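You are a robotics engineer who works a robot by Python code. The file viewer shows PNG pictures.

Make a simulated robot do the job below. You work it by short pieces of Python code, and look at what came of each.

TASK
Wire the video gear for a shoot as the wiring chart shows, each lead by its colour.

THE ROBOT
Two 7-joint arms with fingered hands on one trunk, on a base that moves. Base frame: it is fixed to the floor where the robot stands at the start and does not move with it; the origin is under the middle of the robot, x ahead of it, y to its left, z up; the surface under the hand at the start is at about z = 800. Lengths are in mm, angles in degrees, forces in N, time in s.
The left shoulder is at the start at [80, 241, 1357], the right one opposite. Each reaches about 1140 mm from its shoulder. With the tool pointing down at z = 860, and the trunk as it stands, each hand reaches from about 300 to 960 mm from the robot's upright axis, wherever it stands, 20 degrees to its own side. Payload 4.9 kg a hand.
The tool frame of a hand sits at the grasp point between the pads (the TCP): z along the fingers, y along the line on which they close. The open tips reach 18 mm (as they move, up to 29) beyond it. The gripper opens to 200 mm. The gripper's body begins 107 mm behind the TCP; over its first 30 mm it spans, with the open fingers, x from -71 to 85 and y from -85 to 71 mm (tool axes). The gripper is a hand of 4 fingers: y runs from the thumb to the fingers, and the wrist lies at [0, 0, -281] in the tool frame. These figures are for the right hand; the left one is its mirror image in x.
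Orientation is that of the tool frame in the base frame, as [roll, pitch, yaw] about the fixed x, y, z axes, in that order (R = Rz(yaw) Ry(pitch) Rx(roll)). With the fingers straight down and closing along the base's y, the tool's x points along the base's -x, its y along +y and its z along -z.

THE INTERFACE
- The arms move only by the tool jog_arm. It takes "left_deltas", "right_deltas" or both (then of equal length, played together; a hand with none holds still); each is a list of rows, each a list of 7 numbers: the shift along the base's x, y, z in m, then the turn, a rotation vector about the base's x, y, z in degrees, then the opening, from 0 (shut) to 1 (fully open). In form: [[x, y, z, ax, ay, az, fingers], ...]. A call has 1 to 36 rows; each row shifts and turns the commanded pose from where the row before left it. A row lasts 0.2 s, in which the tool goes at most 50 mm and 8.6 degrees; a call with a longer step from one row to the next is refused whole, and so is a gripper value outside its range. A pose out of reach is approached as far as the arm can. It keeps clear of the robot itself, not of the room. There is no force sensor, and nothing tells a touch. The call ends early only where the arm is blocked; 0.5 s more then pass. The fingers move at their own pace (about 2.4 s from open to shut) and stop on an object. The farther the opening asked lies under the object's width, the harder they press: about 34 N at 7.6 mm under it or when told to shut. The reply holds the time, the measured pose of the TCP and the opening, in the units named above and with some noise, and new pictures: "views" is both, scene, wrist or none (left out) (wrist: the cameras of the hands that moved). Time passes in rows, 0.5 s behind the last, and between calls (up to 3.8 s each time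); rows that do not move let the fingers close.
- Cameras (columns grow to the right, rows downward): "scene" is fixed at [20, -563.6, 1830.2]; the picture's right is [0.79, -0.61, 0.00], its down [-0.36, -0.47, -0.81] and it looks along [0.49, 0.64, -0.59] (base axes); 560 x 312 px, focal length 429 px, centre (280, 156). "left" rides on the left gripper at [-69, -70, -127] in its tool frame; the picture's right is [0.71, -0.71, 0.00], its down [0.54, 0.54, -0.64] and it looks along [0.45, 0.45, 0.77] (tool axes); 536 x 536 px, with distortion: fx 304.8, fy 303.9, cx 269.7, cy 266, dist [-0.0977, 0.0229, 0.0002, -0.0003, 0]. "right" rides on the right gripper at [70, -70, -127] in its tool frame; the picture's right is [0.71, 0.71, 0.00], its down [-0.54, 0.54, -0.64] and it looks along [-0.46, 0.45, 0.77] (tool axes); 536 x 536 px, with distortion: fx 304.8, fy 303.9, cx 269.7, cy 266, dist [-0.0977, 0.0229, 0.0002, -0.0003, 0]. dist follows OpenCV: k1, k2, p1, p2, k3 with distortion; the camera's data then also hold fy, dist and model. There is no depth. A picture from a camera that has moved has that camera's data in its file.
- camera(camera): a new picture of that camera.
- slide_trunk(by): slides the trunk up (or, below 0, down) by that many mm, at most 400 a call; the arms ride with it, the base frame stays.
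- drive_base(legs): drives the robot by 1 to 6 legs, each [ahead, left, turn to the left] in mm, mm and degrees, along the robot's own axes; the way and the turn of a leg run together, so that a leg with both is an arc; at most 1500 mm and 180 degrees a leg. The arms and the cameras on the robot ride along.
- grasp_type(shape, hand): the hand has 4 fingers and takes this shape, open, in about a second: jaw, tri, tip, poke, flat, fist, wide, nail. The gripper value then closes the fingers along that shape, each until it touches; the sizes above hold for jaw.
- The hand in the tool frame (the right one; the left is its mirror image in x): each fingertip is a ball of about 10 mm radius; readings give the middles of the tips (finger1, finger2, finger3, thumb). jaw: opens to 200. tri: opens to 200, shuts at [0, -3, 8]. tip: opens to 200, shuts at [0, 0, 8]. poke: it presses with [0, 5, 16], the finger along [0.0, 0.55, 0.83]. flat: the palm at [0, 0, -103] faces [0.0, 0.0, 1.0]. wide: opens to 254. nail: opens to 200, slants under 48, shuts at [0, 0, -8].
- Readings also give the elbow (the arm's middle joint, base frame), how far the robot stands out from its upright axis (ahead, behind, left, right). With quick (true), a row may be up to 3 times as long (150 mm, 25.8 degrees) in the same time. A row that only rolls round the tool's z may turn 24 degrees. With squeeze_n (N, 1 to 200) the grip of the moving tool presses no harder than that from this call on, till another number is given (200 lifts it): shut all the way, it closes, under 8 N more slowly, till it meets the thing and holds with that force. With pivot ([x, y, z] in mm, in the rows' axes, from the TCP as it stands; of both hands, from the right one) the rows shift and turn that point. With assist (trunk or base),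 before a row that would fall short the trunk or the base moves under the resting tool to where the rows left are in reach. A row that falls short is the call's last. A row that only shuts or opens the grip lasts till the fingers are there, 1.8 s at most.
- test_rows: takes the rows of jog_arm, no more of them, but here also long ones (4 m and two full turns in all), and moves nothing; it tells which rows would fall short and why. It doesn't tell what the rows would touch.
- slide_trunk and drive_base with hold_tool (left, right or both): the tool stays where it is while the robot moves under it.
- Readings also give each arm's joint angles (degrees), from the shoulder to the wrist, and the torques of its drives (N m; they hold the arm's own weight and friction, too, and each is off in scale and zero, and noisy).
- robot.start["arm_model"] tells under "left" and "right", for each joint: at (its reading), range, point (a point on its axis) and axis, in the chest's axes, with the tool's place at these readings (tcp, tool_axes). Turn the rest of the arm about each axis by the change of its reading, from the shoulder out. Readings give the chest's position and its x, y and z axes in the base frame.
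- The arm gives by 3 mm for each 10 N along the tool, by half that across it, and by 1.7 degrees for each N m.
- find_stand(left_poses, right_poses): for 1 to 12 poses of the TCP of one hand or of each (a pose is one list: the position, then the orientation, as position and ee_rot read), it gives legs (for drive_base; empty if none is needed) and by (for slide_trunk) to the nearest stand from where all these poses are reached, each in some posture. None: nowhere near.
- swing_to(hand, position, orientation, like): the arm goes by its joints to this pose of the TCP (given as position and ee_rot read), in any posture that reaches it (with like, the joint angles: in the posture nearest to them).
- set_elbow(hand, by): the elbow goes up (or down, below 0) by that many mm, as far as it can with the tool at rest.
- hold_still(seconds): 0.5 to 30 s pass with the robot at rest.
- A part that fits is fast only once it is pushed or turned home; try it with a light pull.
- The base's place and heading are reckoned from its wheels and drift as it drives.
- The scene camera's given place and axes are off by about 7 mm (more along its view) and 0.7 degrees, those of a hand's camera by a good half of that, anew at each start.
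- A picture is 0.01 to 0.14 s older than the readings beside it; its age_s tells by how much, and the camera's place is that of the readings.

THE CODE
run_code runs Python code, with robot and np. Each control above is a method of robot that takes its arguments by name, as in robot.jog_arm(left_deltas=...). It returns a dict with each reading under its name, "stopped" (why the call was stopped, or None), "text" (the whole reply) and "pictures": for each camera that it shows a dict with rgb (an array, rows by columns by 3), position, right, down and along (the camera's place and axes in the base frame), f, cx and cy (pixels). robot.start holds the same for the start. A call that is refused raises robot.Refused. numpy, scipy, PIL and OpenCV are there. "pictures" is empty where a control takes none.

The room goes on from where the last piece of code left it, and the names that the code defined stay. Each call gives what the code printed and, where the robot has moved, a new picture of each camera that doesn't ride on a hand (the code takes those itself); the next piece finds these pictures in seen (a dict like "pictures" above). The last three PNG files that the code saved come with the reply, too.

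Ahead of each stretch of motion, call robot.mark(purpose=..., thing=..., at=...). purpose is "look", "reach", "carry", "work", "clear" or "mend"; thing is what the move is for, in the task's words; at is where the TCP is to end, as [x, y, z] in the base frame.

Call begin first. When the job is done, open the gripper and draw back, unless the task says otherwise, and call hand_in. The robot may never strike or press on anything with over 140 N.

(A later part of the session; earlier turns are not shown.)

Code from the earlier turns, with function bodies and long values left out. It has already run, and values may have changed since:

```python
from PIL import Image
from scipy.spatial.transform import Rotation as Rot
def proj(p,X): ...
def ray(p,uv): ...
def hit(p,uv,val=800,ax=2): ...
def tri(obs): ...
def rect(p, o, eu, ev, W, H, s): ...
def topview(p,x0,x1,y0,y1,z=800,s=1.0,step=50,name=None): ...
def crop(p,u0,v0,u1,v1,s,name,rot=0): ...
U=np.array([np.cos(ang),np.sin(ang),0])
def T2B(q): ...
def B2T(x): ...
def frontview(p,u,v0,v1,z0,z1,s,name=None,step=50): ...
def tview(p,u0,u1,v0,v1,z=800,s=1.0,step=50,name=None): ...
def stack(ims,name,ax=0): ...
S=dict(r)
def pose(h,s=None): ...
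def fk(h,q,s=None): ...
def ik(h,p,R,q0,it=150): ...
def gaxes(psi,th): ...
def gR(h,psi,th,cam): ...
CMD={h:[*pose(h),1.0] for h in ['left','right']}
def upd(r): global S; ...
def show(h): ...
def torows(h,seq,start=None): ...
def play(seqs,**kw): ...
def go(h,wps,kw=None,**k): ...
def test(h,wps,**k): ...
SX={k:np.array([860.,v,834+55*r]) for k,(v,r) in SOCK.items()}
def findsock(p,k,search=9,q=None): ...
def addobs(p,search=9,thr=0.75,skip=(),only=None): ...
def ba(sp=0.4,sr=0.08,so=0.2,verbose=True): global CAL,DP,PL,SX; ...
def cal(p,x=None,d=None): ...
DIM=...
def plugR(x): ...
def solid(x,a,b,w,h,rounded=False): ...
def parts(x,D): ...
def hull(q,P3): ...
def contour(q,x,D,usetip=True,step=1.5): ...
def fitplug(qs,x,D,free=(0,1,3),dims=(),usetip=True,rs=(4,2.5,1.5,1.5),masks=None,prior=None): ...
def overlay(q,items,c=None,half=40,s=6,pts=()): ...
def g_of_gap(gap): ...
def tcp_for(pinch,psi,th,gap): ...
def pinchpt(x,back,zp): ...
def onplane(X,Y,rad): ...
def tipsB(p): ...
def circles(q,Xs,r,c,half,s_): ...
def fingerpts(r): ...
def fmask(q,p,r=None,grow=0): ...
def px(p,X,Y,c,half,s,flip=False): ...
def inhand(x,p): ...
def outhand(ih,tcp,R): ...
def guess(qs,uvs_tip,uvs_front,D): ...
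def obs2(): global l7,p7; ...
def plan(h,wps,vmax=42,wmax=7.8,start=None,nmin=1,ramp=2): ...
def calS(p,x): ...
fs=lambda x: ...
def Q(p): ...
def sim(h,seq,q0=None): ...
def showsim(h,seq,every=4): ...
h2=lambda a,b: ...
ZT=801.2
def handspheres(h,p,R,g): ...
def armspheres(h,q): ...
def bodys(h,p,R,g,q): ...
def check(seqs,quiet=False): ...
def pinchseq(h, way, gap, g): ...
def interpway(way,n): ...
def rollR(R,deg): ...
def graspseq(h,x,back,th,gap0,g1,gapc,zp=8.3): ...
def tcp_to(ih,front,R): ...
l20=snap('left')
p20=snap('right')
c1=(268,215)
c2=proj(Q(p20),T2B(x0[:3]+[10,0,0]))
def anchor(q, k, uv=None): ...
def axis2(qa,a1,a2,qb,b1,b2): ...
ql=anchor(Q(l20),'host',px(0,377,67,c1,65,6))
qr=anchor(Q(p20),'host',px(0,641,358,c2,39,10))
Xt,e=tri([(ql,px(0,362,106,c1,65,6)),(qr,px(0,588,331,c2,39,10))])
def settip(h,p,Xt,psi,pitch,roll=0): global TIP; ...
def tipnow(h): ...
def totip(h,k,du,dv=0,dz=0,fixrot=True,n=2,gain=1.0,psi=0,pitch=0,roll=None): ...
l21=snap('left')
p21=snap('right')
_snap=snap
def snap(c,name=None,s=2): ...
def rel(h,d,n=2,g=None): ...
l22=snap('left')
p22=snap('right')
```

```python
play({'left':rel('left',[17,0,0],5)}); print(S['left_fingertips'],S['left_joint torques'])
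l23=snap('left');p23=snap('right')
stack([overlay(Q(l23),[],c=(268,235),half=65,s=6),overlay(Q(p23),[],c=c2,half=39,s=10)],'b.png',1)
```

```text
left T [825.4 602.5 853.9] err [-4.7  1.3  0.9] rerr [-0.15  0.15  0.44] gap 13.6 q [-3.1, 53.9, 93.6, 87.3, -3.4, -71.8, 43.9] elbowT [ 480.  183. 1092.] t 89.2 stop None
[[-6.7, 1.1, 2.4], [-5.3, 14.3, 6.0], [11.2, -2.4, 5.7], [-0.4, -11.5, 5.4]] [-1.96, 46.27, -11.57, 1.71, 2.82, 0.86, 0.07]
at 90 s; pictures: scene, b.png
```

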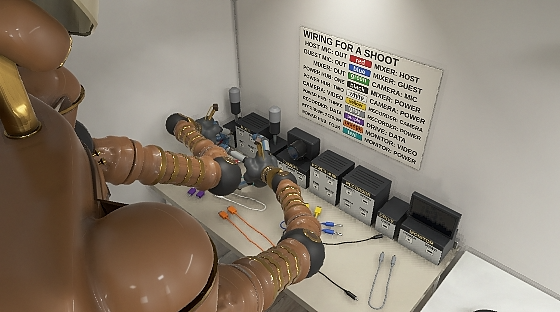

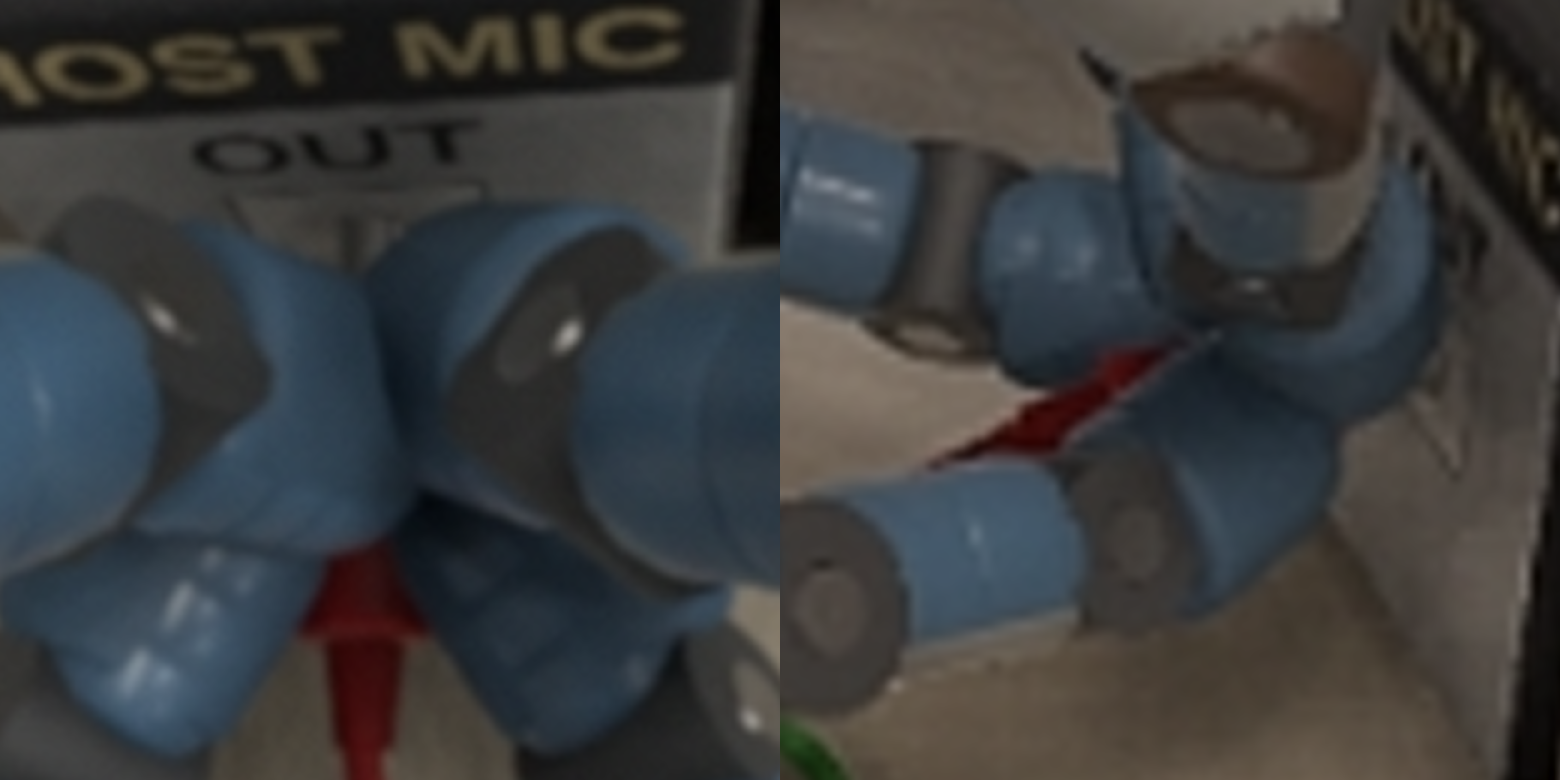

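```python
c=CMD['left']
play({'left':[(c[0]+T2B([-5,0,0]),c[1],c[2]),(c[0]+T2B([-6,0,0]),c[1],0.15),(c[0]+T2B([-8,0,2]),c[1],0.15),(c[0]+T2B([-16,0,3]),c[1],0.15),(c[0]+T2B([-24,0,3]),c[1],0.15)]}); print(S['left_fingertips'],S['left_joint torques'])
l24=snap('left');p24=snap('right')
ql=anchor(Q(l24),'mx_host');qr=anchor(Q(p24),'mx_host')
best=min((fitplug([ql,qr],np.r_[SX['host']+[d_,0,0],0,0,0],DIM['jack'],free=(0,1,2,3,4),usetip=False,masks=[fmask(ql,l24,grow=-1.5),fmask(qr,l24,grow=-1.5)]) for d_ in (-14,-11,-8)),key=lambda a:a[2]); xs=best[0]
print((xs-np.r_[SX['host'],0,0,0]).round(1),best[2])
stack([overlay(ql,[(xs,DIM['jack'])],c=(268,225),half=65,s=6),overlay(qr,[(xs,DIM['jack'])],c=c2,half=39,s=10)],'b.png',1)
```

```text
left T [804.7 602.8 856.6] err [-1.4  1.7  0.6] rerr [-0.12 -0.16  0.14] gap 29.1 q [-4.3, 52.9, 94.6, 90.7, -1.8, -74.4, 43.3] elbowT [ 474.  179. 1084.] t 91.4 stop None
[[-25.4, -0.4, 8.4], [0.0, 25.6, 7.8], [25.3, 0.5, 9.4], [0.5, -24.8, 8.5]] [-0.05, 40.12, -9.17, 5.27, 1.57, 0.47, 0.15]
anchor mx_host [ 0.92 -0.96] 0.63
anchor mx_host [0.   0.03] 0.89
[-11.3   0.4  -4.1   1.4  -5.9   0. ] 0.3675600117462123
at 91 s; pictures: scene, b.png
```

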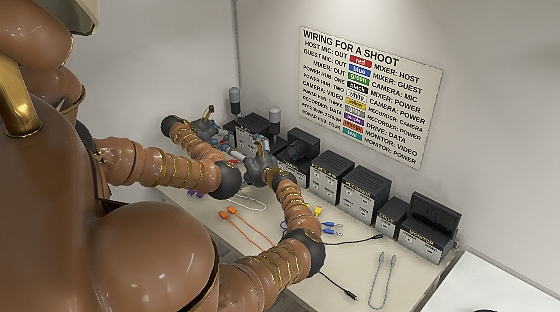

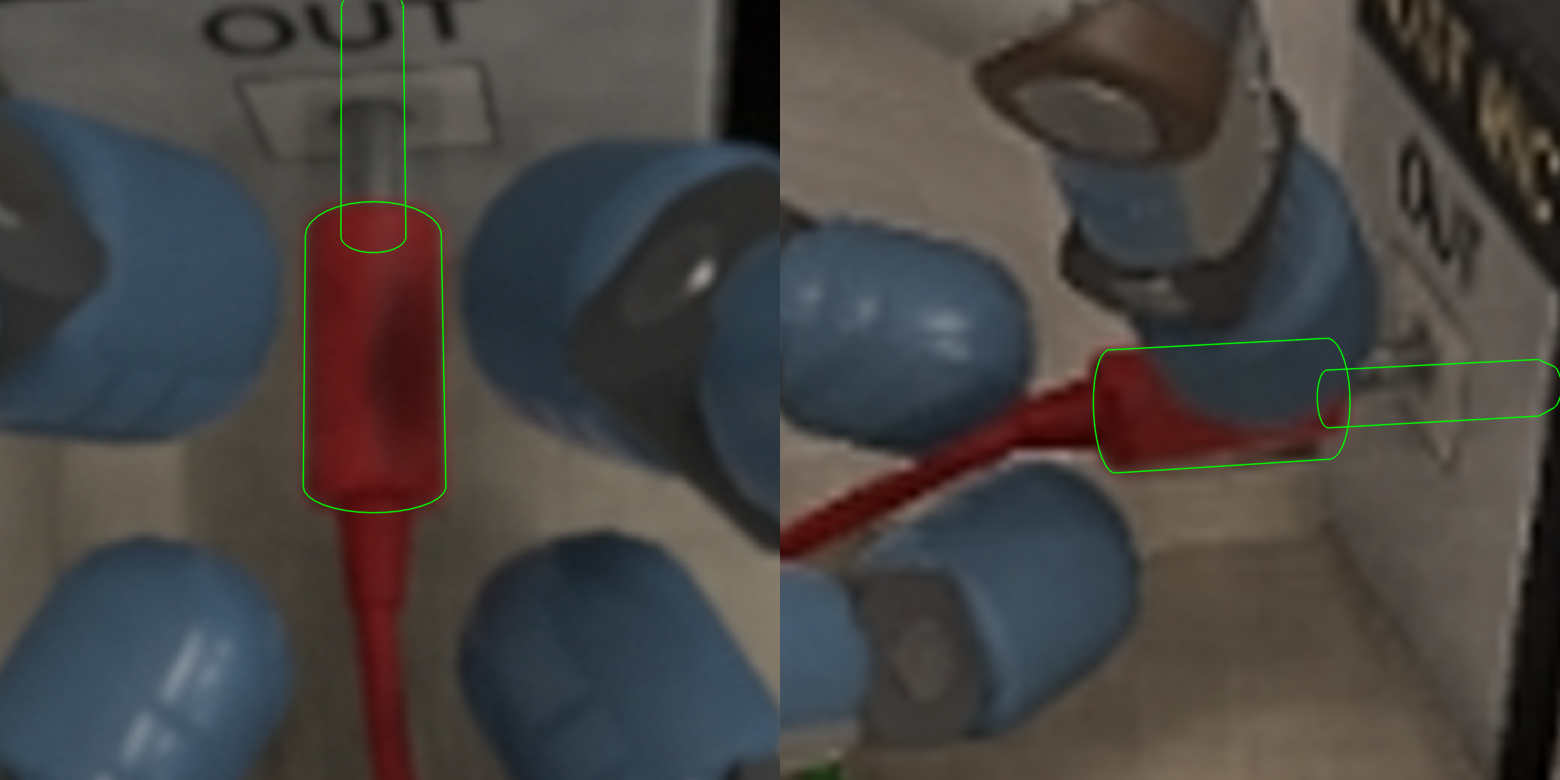

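```python
c=CMD['left']
play({'left':[(c[0]+T2B([-1,0,-1.5]),c[1],0.05)]*3+[(c[0]+T2B([-1+3.2*i,0,-1.5]),c[1],0.05) for i in range(1,6)]}); print(S['left_fingertips'],S['left_joint torques'])
l25=snap('left');p25=snap('right')
ql=anchor(Q(l25),'mx_power');qr=anchor(Q(p25),'mx_host'); xs=np.r_[SX['host'],0,0,0]
stack([overlay(ql,[(xs,DIM['jack'])],c=(268,235),half=65,s=6),overlay(qr,[(xs,DIM['jack'])],c=c2,half=39,s=10)],'b.png',1)
```

```text
left T [815.5 603.2 852.8] err [-5.7  2.  -1.7] rerr [-0.19  0.27  0.4 ] gap 12.0 q [-3.5, 53.2, 93.8, 88.7, -2.8, -72.8, 44.0] elbowT [ 475.  183. 1087.] t 93.4 stop None
[[-9.3, 0.9, 4.6], [-1.3, 14.0, 7.5], [12.1, -1.7, 5.0], [-0.1, -10.8, 5.1]] [-2.2, 48.12, -12.04, 1.62, 3.95, 0.77, 0.08]
anchor mx_power [ 0.17 -2.85] 0.97
anchor mx_host [0.01 0.04] 0.89
at 93 s; pictures: scene, b.png
```

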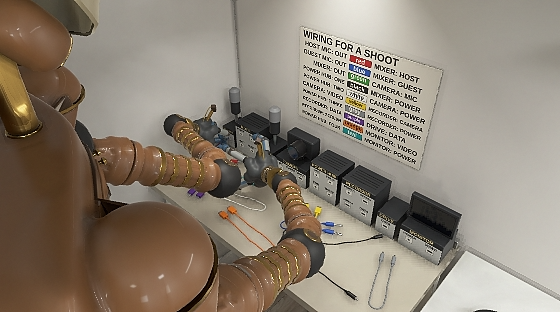

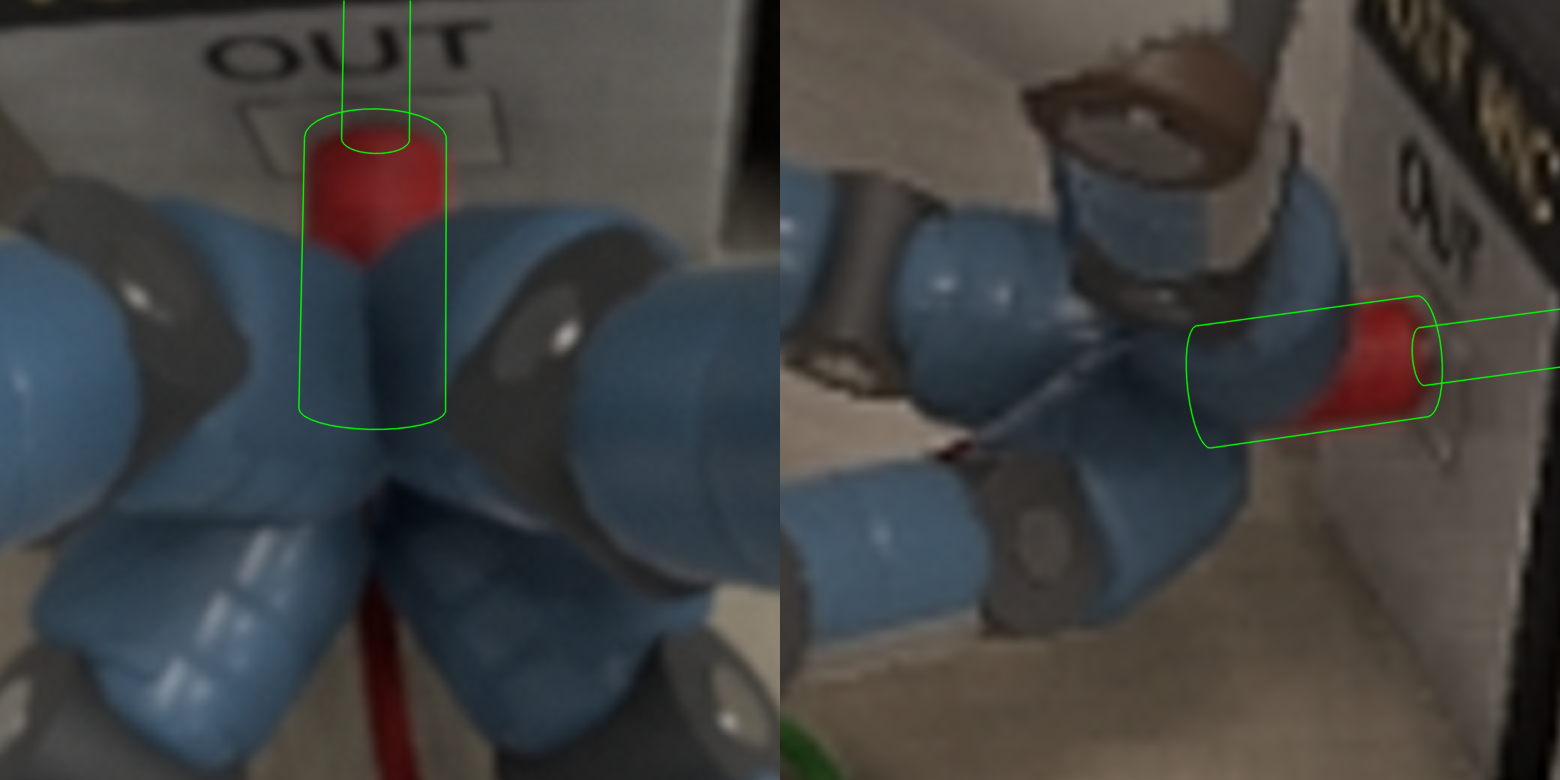

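```python
play({'left':rel('left',[4.5,0,0],2)}); print(S['left_fingertips'],S['left_joint torques'])
l26=snap('left');p26=snap('right')
ql=anchor(Q(l26),'mx_power');qr=anchor(Q(p26),'mx_host')
stack([overlay(ql,[(xs,DIM['jack'])],c=(268,235),half=65,s=6),overlay(qr,[(xs,DIM['jack'])],c=c2,half=39,s=10)],'b.png',1)
```

```text
left T [819.3 602.6 855.9] err [-6.3  1.5  1.4] rerr [-0.16 -0.03  0.21] gap 9.5 q [-3.4, 53.4, 93.5, 88.1, -2.9, -72.4, 44.1] elbowT [ 476.  182. 1088.] t 94.2 stop None
[[-13.8, 0.3, 8.0], [-0.4, 15.5, 9.6], [14.7, 0.4, 7.5], [0.3, -14.1, 7.4]] [-0.75, 43.5, -10.53, 2.15, 2.35, 0.78, 0.04]
anchor mx_power [-1.54 -3.16] 0.98
anchor mx_host [ 0.13 -0.02] 0.89
at 94 s; pictures: scene, b.png
```

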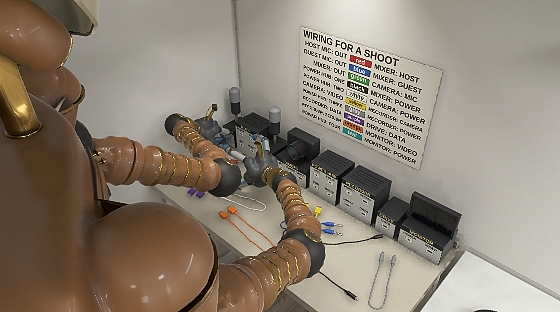

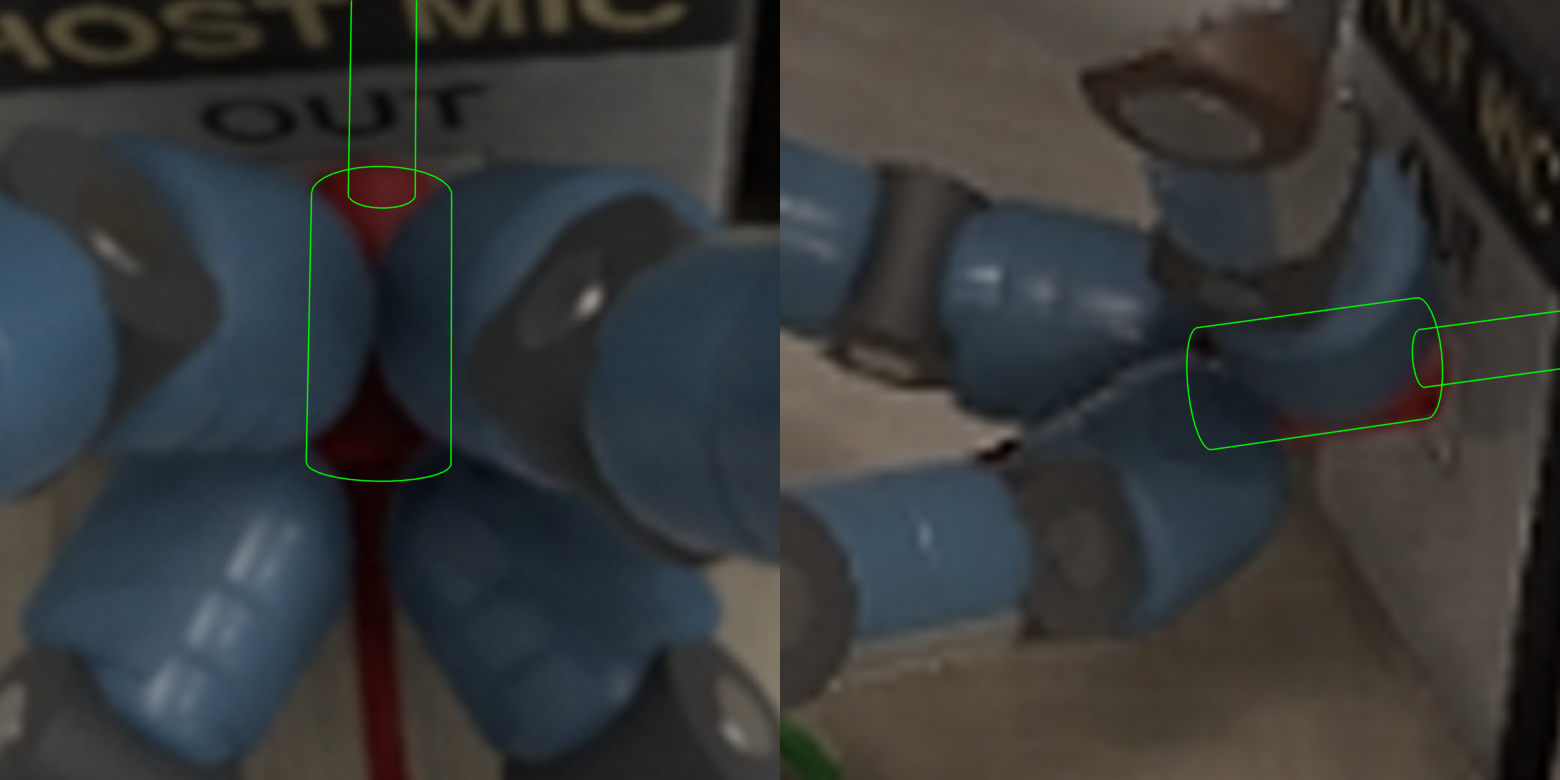

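```python
robot.mark(purpose="clear", thing="red lead's plug", at=[float(a) for a in T2B([785,560,885])])
c=CMD['left']; g1=g_of_gap(21)
s0=[(c[0]+T2B([-7,0,0]),c[1],0.14),(c[0]+T2B([-16,-1,6]),c[1],0.14),(c[0]+T2B([-28,-4,20]),c[1],0.14)]
hov=pinchseq('left',[(np.array([774,482,ZT+30]),-5,52)],12,g1)[0]
sq={'left':s0+plan('left',[(T2B([785,540,880]),gR('left',-3,52,'top'),g1),hov],start=s0[-1],vmax=30),'right':plan('right',[(T2B([738,340,903]),None,None)],vmax=16)}
b=check(sq)
if b['dev'][0]>2 and b['wall'][0]>3 and b['arms'][0]>20:
    play({h:s[:3] for h,s in sq.items()}); 
    robot.mark(purpose="reach", thing="red lead's other plug", at=[float(a) for a in T2B([780,481,826])])
    play({h:s[3:] for h,s in sq.items()})
    l27=snap('left','a.png');p27=snap('right')
    qr=anchor(Q(p27),'mx_host')
    xs,_,e=fitplug([qr],np.r_[SX['host'],0,0,0],DIM['jack'],free=(0,),usetip=False);print((xs[:3]-SX['host']).round(2),e)
    Image.fromarray(overlay(qr,[(xs,DIM['jack'])],half=39,s=12)).save('b.png')
```

```text
check 9 rows ikerr 0.2 {'wall': (7.1, ('left', 'pip', 0)), 'back': (149.4, ('left', 'tip', 0)), 'table': (16.5, ('left', 'tip', 8)), 'dev': (8.4, ('left', 'host', 'tip', 0)), 'arms': (44.5, ('palm', 'tip', 8))} {'left': [-17.0, 52.0, 103.0, 100.0, 1.0, -83.0, 45.0], 'right': [-8.0, 54.0, -81.0, 53.0, -37.0, 21.0, -137.0]}
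left T [797.  597.5 873.8] err [-0.6  0.3 -0.7] rerr [-0.16 -0.22  0.18] gap 27.6 q [-5.5, 53.4, 94.9, 93.9, -2.4, -76.6, 43.7] elbowT [ 474.  171. 1087.] t 95.3 stop None
right T [738.5 347.3 904.8] err [-0.7 -0.2  2.3] rerr [-0.18  0.08 -0.08] gap 147.2 q [-8.4, 55.0, -82.6, 54.6, -37.9, 19.1, -135.4] elbowT [ 408. -221. 1103.] t 95.3 stop None
left T [775.4 482.7 848.7] err [-2.2  1.  -0. ] rerr [-0.03  0.07  0.25] gap 37.9 q [-17.1, 52.8, 103.8, 101.2, 1.6, -83.7, 44.8] elbowT [ 451.  101. 1078.] t 96.9 stop None
right T [737.3 340.1 905.4] err [-0.7  0.1  2.4] rerr [-0.11  0.08 -0.01] gap 147.2 q [-7.1, 55.0, -83.4, 55.9, -38.2, 19.0, -134.9] elbowT [ 406. -229. 1106.] t 96.9 stop None
anchor mx_host [-0.53  0.28] 0.89
[0.26 0.   0.  ] 0.32404733438538263
at 97 s; pictures: scene, a.png, b.png
```

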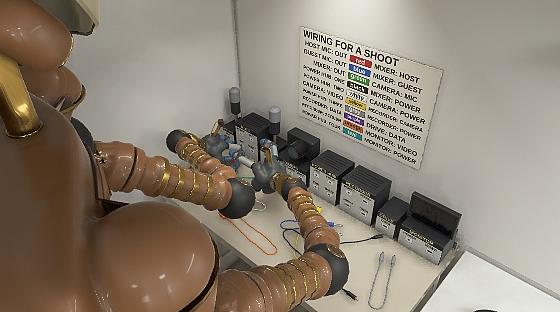

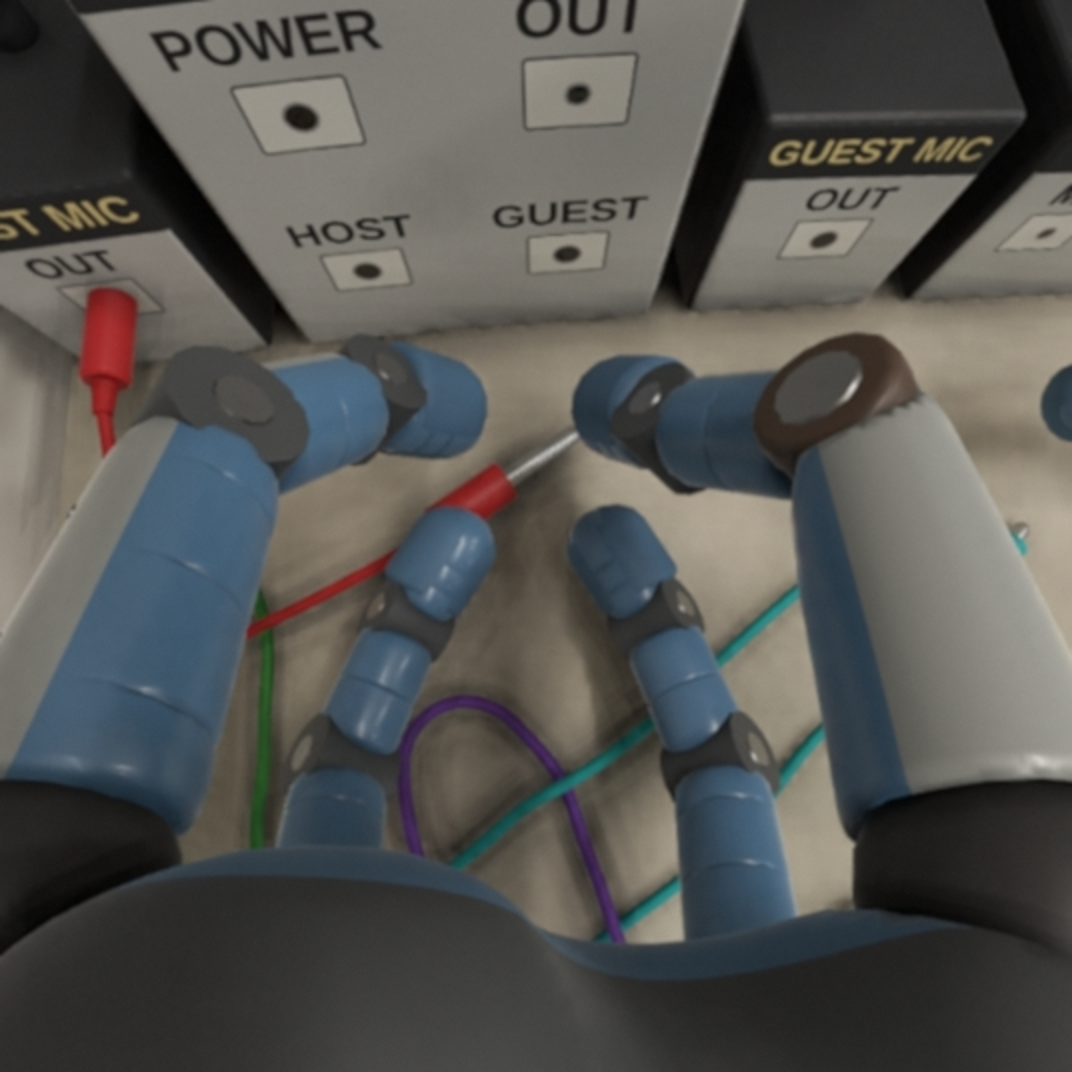

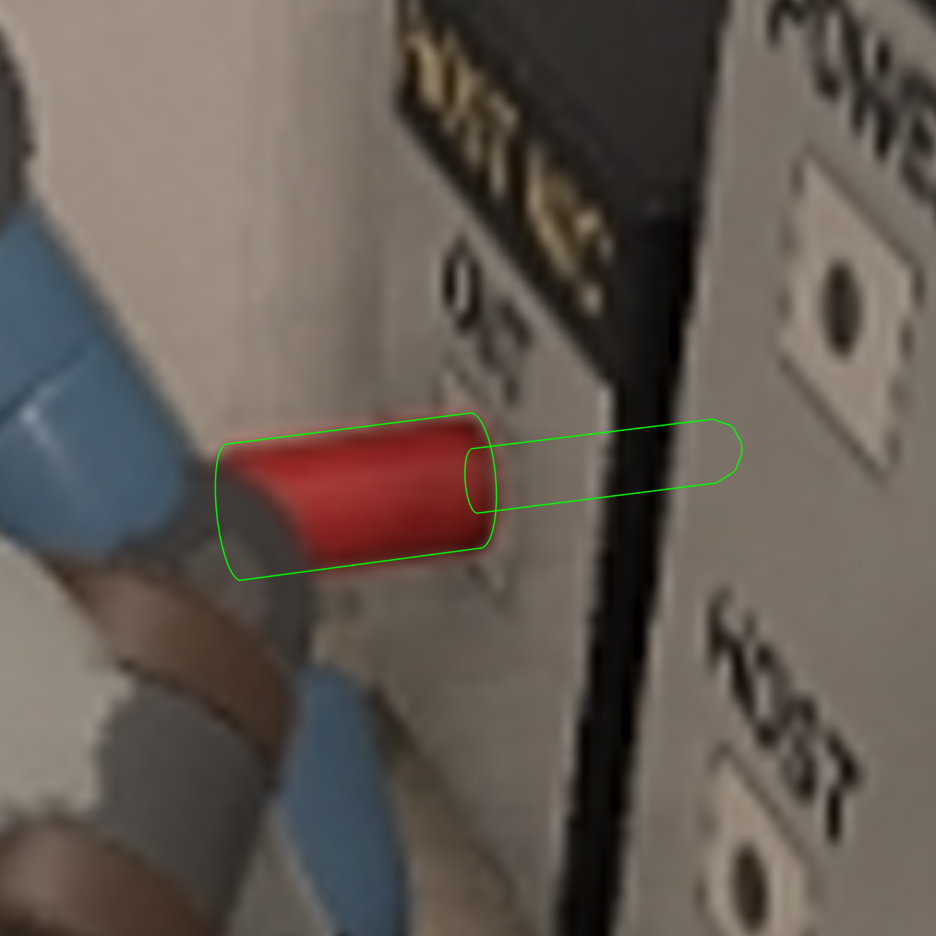

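```python
addobs(l27,search=4,skip=['host']); addobs(p27,search=4,skip=['host']); ba(sp=0.6,sr=0.08,so=0.12,verbose=False); print(DP[l27['id']].round(2), B2T(l27['cmd'][0]-l27['tcp']).round(2),B2T(DP[l27['id']][:3]).round(2))
xb=guess([Q(l27)],[h2(578,434)],[h2(508,480)],DIM['jack'])
xb,_,e=fitplug([Q(l27)],xb,DIM['jack'],usetip=False,masks=[fmask(Q(l27),l27,grow=-1)]);print(xb.round(1),e)
stack([overlay(Q(l27),[(xb,DIM['jack'])],half=70,s=5),overlay(Q(p27),[(xb,DIM['jack'])],half=50,s=7)],'a.png',1)
for ps,th in [(xb[3],15),(xb[3],22),(xb[3],26),(xb[3]+10,22),(xb[3]+10,28)]:
    pb=B2T(pinchpt(xb,22,ZT+10)); print(ps,th); check({'left':pinchseq('left',[(pb,ps,th)],13,g_of_gap(21))})
```

```text
91 left {'mx_power': ([524.3, 895.6], 0.99), 'mx_out': ([464.0, 895.7], 0.98), 'mx_host': ([524.4, 840.3], 0.95), 'mx_guest': ([464.0, 840.3], 0.95), 'guest': ([383.7, 840.5], 0.94)}
92 right {'mx_power': ([522.6, 896.8], 0.93), 'mx_out': ([463.0, 896.8], 0.91), 'mx_host': ([522.6, 842.1], 0.89), 'mx_guest': ([463.0, 842.1], 0.92), 'guest': ([383.3, 842.1], 0.9)}
rms px 0.044 max 0.16 plane [855.73  -3.43 840.82 895.79] [0.37 0.83 0.77 0.78]
left [ 3.16  1.25  5.18 -0.04  0.07  0.18] [0.74 0.53 0.87 0.08 0.05 0.06]
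right [ 1.85 -0.3  -5.58 -0.11 -0.04  0.1 ] [0.45 0.42 1.02 0.05 0.05 0.06]
[ 0.41 -0.04 -0.19  0.   -0.01 -0.06] [ 2.16 -0.98  0.03] [ 0.4  -0.11 -0.19]
[794.7 488.9 808.  -59.3   0.    0. ] 0.21178483751224994
-59.252029617726386 15
check 1 rows ikerr 0.0 {'wall': (59.6, ('left', 'wrist', 0)), 'back': (134.9, ('left', 'pip', 0)), 'table': (-1.0, ('left', 'tip', 0)), 'dev': (-6.1, ('left', 'mixer', 'pip', 0)), 'arms': (70.3, ('cam', 'tip', 0))} {'left': [7.0, 51.0, 62.0, 67.0, -29.0, -100.0, 25.0]}
-59.252029617726386 22
check 1 rows ikerr 0.0 {'wall': (30.3, ('left', 'wrist', 0)), 'back': (139.6, ('left', 'pip', 0)), 'table': (-1.5, ('left', 'tip', 0)), 'dev': (-1.4, ('left', 'mixer', 'pip', 0)), 'arms': (86.9, ('cam', 'tip', 0))} {'left': [10.0, 51.0, 64.0, 67.0, -24.0, -103.0, 23.0]}
-59.252029617726386 26
check 1 rows ikerr 0.0 {'wall': (14.0, ('left', 'wrist', 0)), 'back': (142.4, ('left', 'pip', 0)), 'table': (-1.8, ('left', 'tip', 0)), 'dev': (1.4, ('left', 'mixer', 'pip', 0)), 'arms': (97.2, ('cam', 'tip', 0))} {'left': [11.0, 51.0, 65.0, 66.0, -21.0, -104.0, 22.0]}
-49.252029617726386 22
check 1 rows ikerr 0.0 {'wall': (39.8, ('left', 'wrist', 0)), 'back': (139.1, ('left', 'pip', 0)), 'table': (-1.5, ('left', 'tip', 0)), 'dev': (-1.9, ('left', 'mixer', 'pip', 0)), 'arms': (93.4, ('cam', 'tip', 0))} {'left': [6.0, 51.0, 68.0, 71.0, -25.0, -100.0, 30.0]}
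-49.252029617726386 28
check 1 rows ikerr 0.0 {'wall': (18.4, ('left', 'wrist', 0)), 'back': (144.4, ('left', 'pip', 0)), 'table': (-1.9, ('left', 'tip', 0)), 'dev': (3.4, ('left', 'mixer', 'pip', 0)), 'arms': (102.0, ('fore', 'mid', 0))} {'left': [8.0, 51.0, 70.0, 71.0, -20.0, -102.0, 28.0]}
at 97 s; pictures: a.png
```

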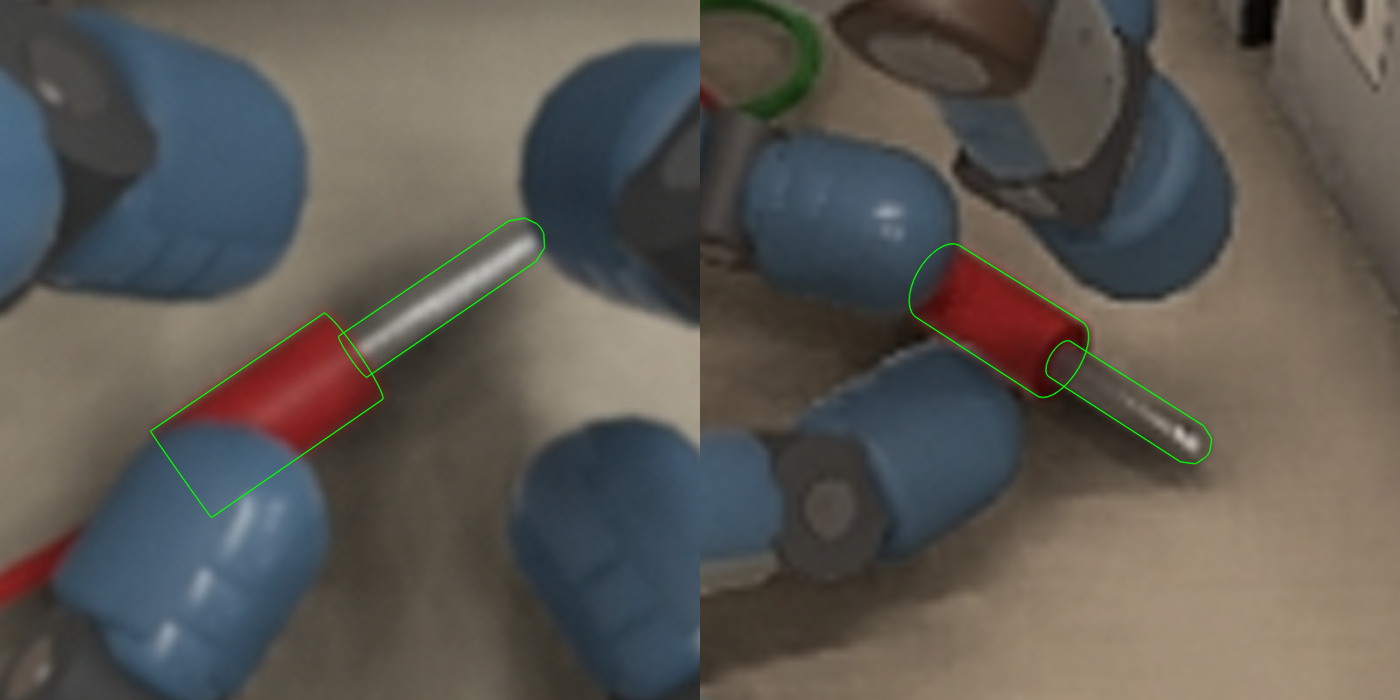

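```python
pb=B2T(pinchpt(xb,21,ZT+9.5)); ps0=-56
hov=pinchseq('left',[(pb+[0,0,16],ps0,28)],13,g1)[0]
app=plan('left',[(hov[0]+T2B([-3,-3,10]),gR('left',-30,38,'top'),None),hov],vmax=25)
down=pinchseq('left',[(pb+[0,0,6],ps0,28),(pb+[0,0,1],ps0,28)],13,g1)
shut=pinchseq('left',[(pb,ps0,28)]*2,9,0.08)
pe=np.array([780,512,ZT+9.5])
slide=pinchseq('left',interpway([(pb,ps0,28),(np.array([778,509,ZT+9.5]),-25,36),(pe,3,52)],10),9,0.08)
op=pinchseq('left',[(pe+[0,0,3],3,52)]*2,9,g_of_gap(20))
b=check({'left':app+down+shut+slide+op})
if b['dev'][0]>1 and b['wall'][0]>5 and b['arms'][0]>20:
    play({'left':app+down+shut+slide+op},squeeze_n=4); print(S['left_fingertips'])
    l28=snap('left');p28=snap('right')
    xb,_,e=fitplug([Q(l28)],np.r_[pe[:2]+[21,1],808,0,0,0],DIM['jack'],usetip=False,rs=(6,4,2.5,1.5,1.5),masks=[fmask(Q(l28),l28,grow=-1)]);print(xb.round(1),e)
    stack([overlay(Q(l28),[(xb,DIM['jack'])],half=70,s=5),overlay(Q(p28),[(xb,DIM['jack'])],half=50,s=7)],'a.png',1)
```

```text
check 25 rows ikerr 0.1 {'wall': (9.2, ('left', 'wrist', 12)), 'back': (143.3, ('left', 'pip', 8)), 'table': (-1.8, ('left', 'tip', 24)), 'dev': (2.3, ('left', 'mixer', 'pip', 8)), 'arms': (50.0, ('palm', 'tip', 0))} {'left': [-17.0, 51.0, 103.0, 98.0, 3.0, -75.0, 51.0]}
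left T [782.2 511.1 832.1] err [-0.4 -1.   2. ] rerr [-0.08 -0.01 -0.21] gap 35.7 q [-16.9, 51.2, 103.4, 98.6, 2.7, -75.7, 50.0] elbowT [ 445.  108. 1069.] t 102.3 stop None
[[-26.7, 0.3, 8.6], [-0.2, 25.7, 7.2], [26.6, 0.2, 8.7], [-0.3, -28.5, 9.0]]
[800.3 512.1 808.   -3.3   0.    0. ] 0.3299487118905844
at 102 s; pictures: scene, a.png
```

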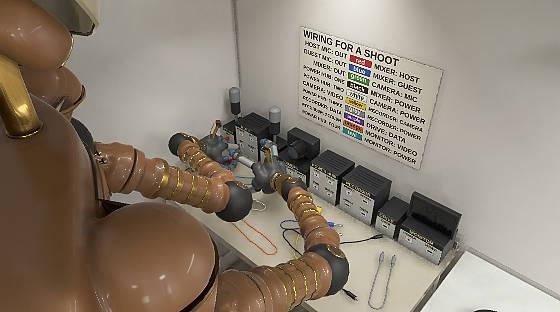

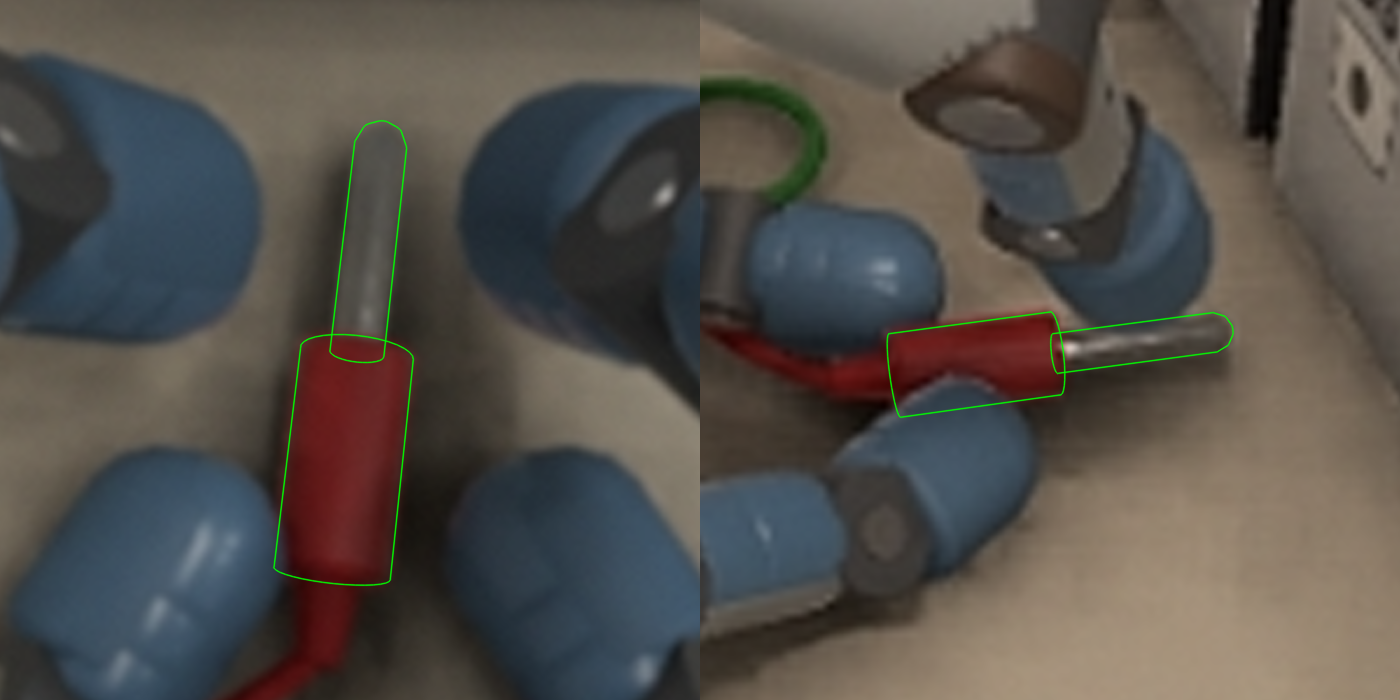

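```python
TIP0=(TIP[0].copy(),TIP[1].copy())
def nomtip(h,th=52):
    # nominal tip of a jack in the hand, from the first good grip
    R=gR(h,0,th,'top'); return R
print('tip in hand frame (f,l,up):',B2T(gR('left',0,52,'top')@TIP0[0]).round(1))
d,c=graspseq('left',xb,21.5,52,20,0.045,9)
robot.mark(purpose="reach", thing="red lead's other plug", at=[float(a) for a in c[-1][0]])
play({'left':d[2:]+c},squeeze_n=200); print(S['left_fingertips'])
l29=snap('left')
Rn=gR('left',0,52,'top')
pre=T2B(SX['mx_host']+[-7,0,0])-Rn@TIP0[0]
robot.mark(purpose="carry", thing="red lead's other plug", at=[float(a) for a in pre+37*U])
sq={'left':plan('left',[(CMD['left'][0]+T2B([-1,0,12]),None,None),(pre,Rn,None)],vmax=12,wmax=5)}
b=check(sq); play(sq); print(S['left_fingertips'])
def look2(h,k,name='b.png',half=65,tipx=None):
    global qa,qb,c1,c2,pa_,pb_,HALF
    o='right' if h=='left' else 'left'
    pa_=snap(h);pb_=snap(o); qa=Q(pa_);qb=Q(pb_)
    c1=(268,215);c2=proj(qb,T2B(SX[k]+[-15,0,0]))
    stack([overlay(qa,[],c=c1,half=65,s=6),overlay(qb,[],c=c2,half=39,s=10)],name,1)
PA=lambda X,Y:px(0,X,Y,c1,65,6)
PB=lambda X,Y:px(0,X-780,Y,c2,39,10)
look2('left','mx_host')
```

```text
tip in hand frame (f,l,up): [53.9  0.9 -9.7]
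left T [780.7 513.5 824.5] err [-0.8  0.4 -1.4] rerr [-0.02  0.26 -0.14] gap 17.2 q [-13.2, 49.2, 100.5, 95.9, 3.9, -81.0, 46.8] elbowT [ 441.  132. 1058.] t 103.8 stop None
[[-7.5, 1.2, 1.9], [-4.6, 13.8, 4.8], [12.8, -3.7, 5.0], [-0.2, -10.4, 3.4]]
check 4 rows ikerr 0.2 {'wall': (86.0, ('left', 'palm', 3)), 'back': (179.3, ('left', 'tip', 3)), 'table': (7.1, ('left', 'tip', 0)), 'dev': (38.3, ('left', 'mixer', 'tip', 3)), 'arms': (74.8, ('palm', 'tip', 0))} {'left': [-13.0, 52.0, 99.0, 96.0, 1.0, -78.0, 50.0]}
left T [794.1 523.8 850.6] err [1.1 0.6 0.1] rerr [-0.16  0.05 -0.01] gap 14.7 q [-13.0, 52.0, 99.8, 97.1, 1.0, -79.2, 49.3] elbowT [ 457.  124. 1077.] t 105.2 stop None
[[-10.3, -0.5, 4.8], [-3.3, 15.9, 7.1], [15.2, -2.8, 6.5], [0.2, -13.0, 6.0]]
at 105 s; pictures: scene, b.png
```

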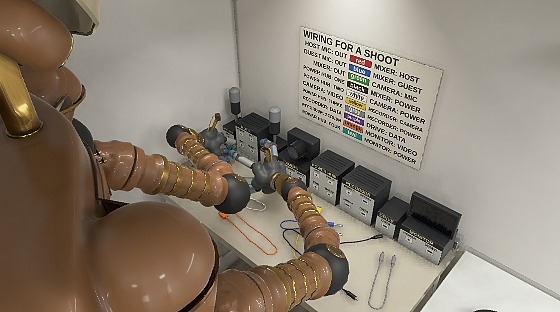

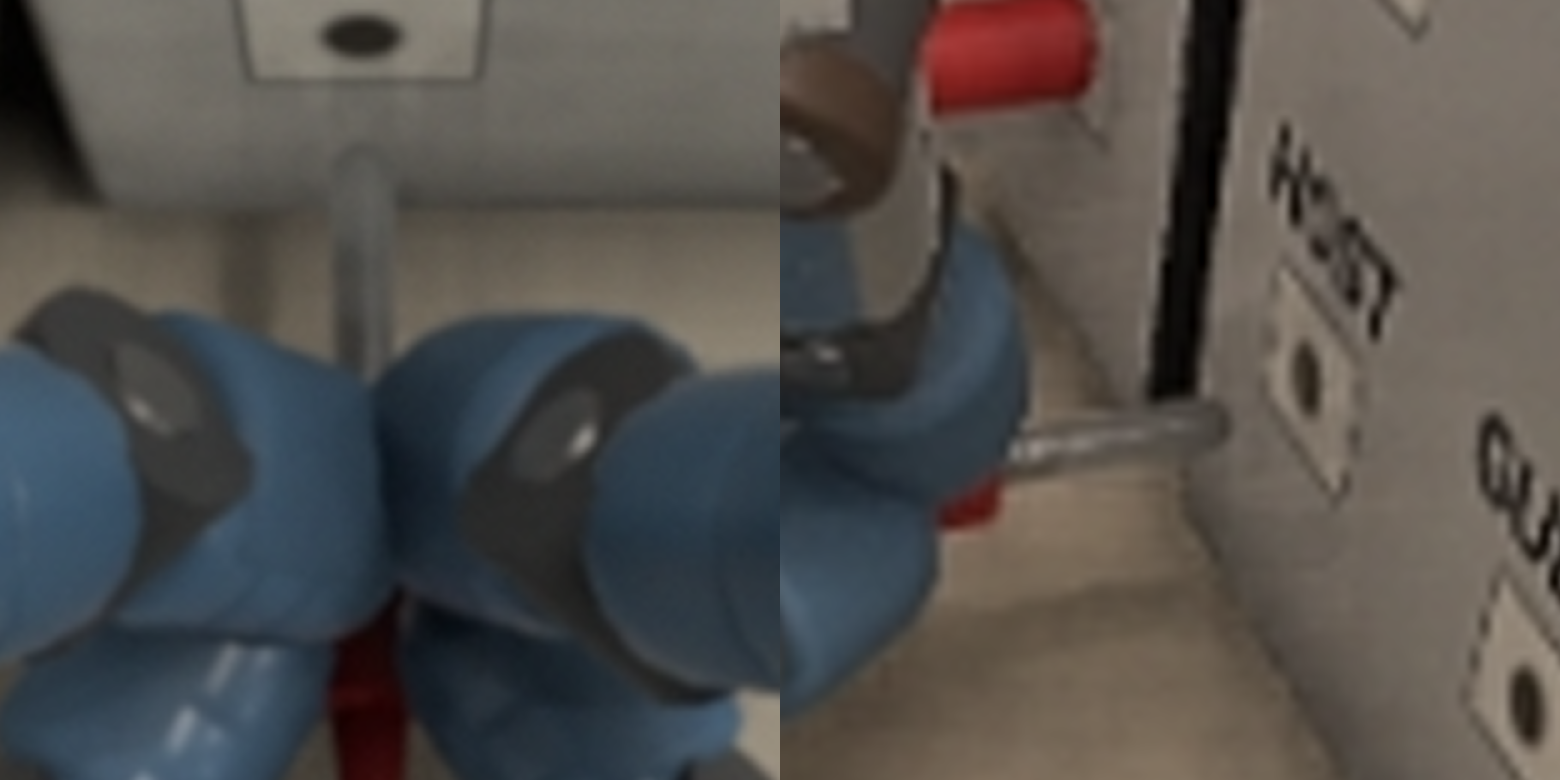

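```python
def meas(h,k,sa,ta,sb,tb,la=None,lb=None,roll=0,psi=0,pitch=0):
    ql=anchor(qa,k,PA(*sa)); qr=anchor(qb,k,PB(*sb))
    Xt,e=tri([(ql,PA(*ta)),(qr,PB(*tb))]); d=B2T(Xt)-SX[k]
    if la: psi,pitch=axis2(ql,PA(*la[0]),PA(*la[1]),qr,PB(*lb[0]),PB(*lb[1]))
    print('tip-socket',d.round(2),e,'heading,pitch',round(psi,1),round(pitch,1))
    settip(h,pa_,Xt,psi,pitch,roll); return d
d=meas('left','mx_host',(362,36),(362,145),(1307,381),(1228,421),[(362,170),(362,365)],[(1205,424),(1015,455)])
robot.mark(purpose="work", thing="red lead's plug into MIXER: HOST", at=[float(a) for a in CMD['left'][0]+T2B([37,0,3])])
play({'left':totip('left','mx_host',-2.5)}); print(S['left_fingertips'],S['left_joint torques'])
look2('left','mx_host')
```

```text
anchor mx_host [-0.32  1.71] 1.0
anchor mx_host [-0.21 -0.27] 1.0
tip-socket [-9.37  0.02 -3.86] [array([ 0. , -0.6]), array([-0.3,  0.2])] heading,pitch 0.1 0.3
left T [798.1 523.9 853.9] err [-1.9  0.6 -0.8] rerr [-0.12 -0.22 -0.01] gap 16.4 q [-12.8, 52.4, 99.2, 96.9, 0.4, -79.0, 49.7] elbowT [ 461.  124. 1080.] t 106.3 stop None
[[-6.6, 0.8, 1.3], [-5.3, 13.8, 5.9], [11.4, -3.6, 4.3], [0.4, -10.3, 3.5]] [-0.2, 36.31, -8.61, 5.08, 1.93, 0.43, 0.15]
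at 107 s; pictures: scene, b.png
```

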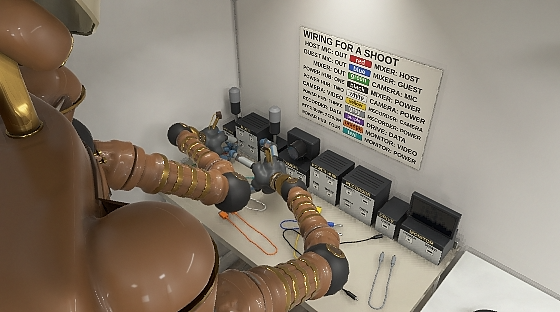

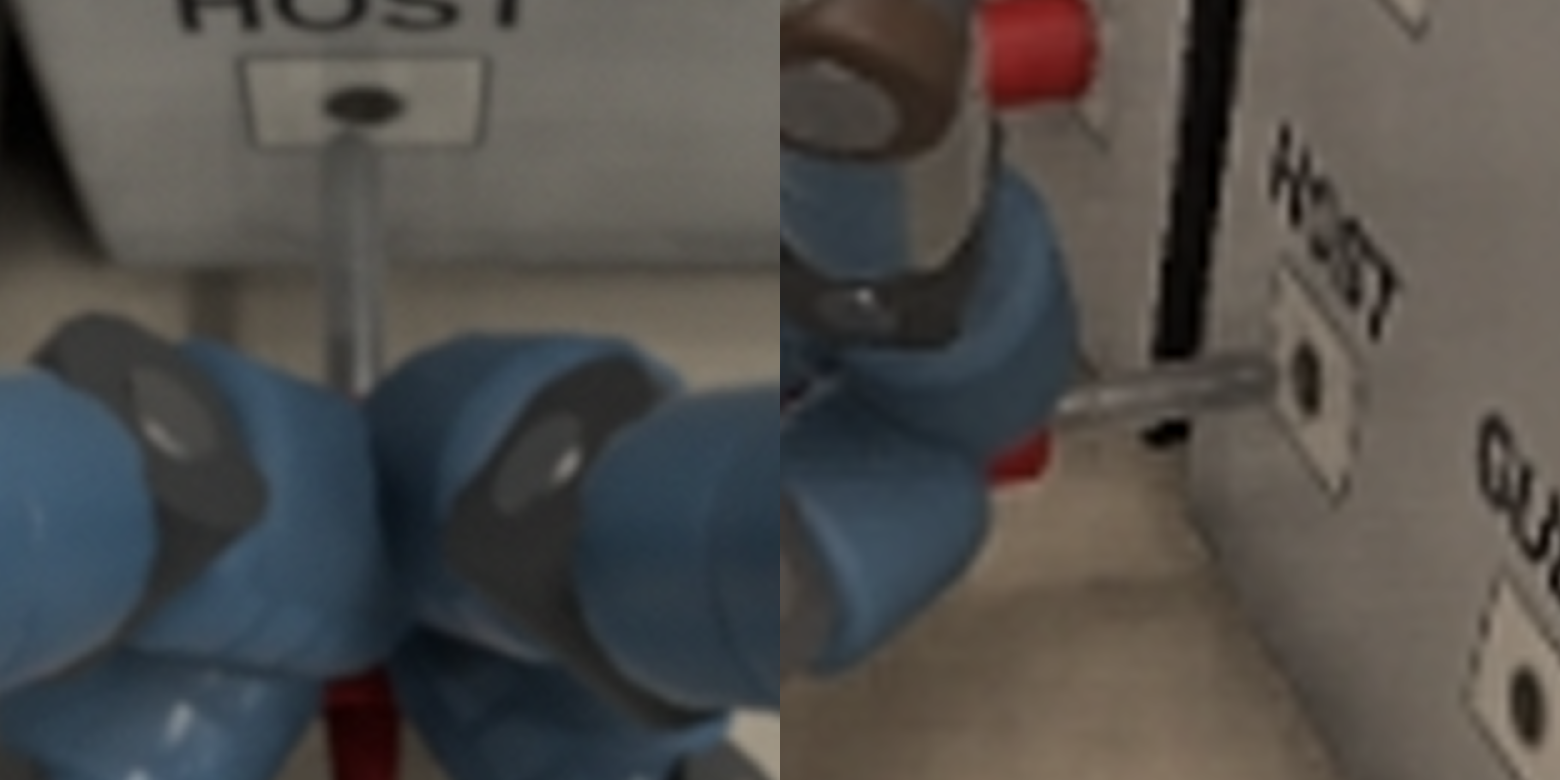

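```python
d=meas('left','mx_host',(364,104),(350,132),(1307,381),(1277,371),[(350,160),(354,390)],[(1255,374),(1062,406)])
c=CMD['left']; corr=np.array([0,-d[1],-d[2]])
s1_=[(c[0]+T2B(corr+[x_,0,0]),c[1],c[2]) for x_ in (0.5,2,4,7,10.5,14,-d[0]+15)]
play({'left':s1_}); print(S['left_fingertips'],S['left_joint torques'])
look2('left','mx_host')
```

```text
anchor mx_host [-0.45 -0.58] 1.0
anchor mx_host [-0.42 -0.32] 1.0
tip-socket [-3.39  1.34  0.88] [array([ 0. , -0.3]), array([-0.1,  0.1])] heading,pitch 1.0 0.1
left T [814.8 522.4 853.3] err [-3.6  0.5 -0.5] rerr [ 0.06 -0.14  0.3 ] gap 16.4 q [-12.2, 52.9, 98.2, 94.6, -0.5, -77.1, 50.4] elbowT [ 463.  130. 1081.] t 110.5 stop None
[[-6.6, 0.8, 1.3], [-5.3, 13.8, 5.9], [11.6, -3.4, 4.5], [0.4, -10.3, 3.5]] [0.27, 40.67, -10.83, 3.05, 2.35, 0.48, 0.01]
at 111 s; pictures: scene, b.png
```

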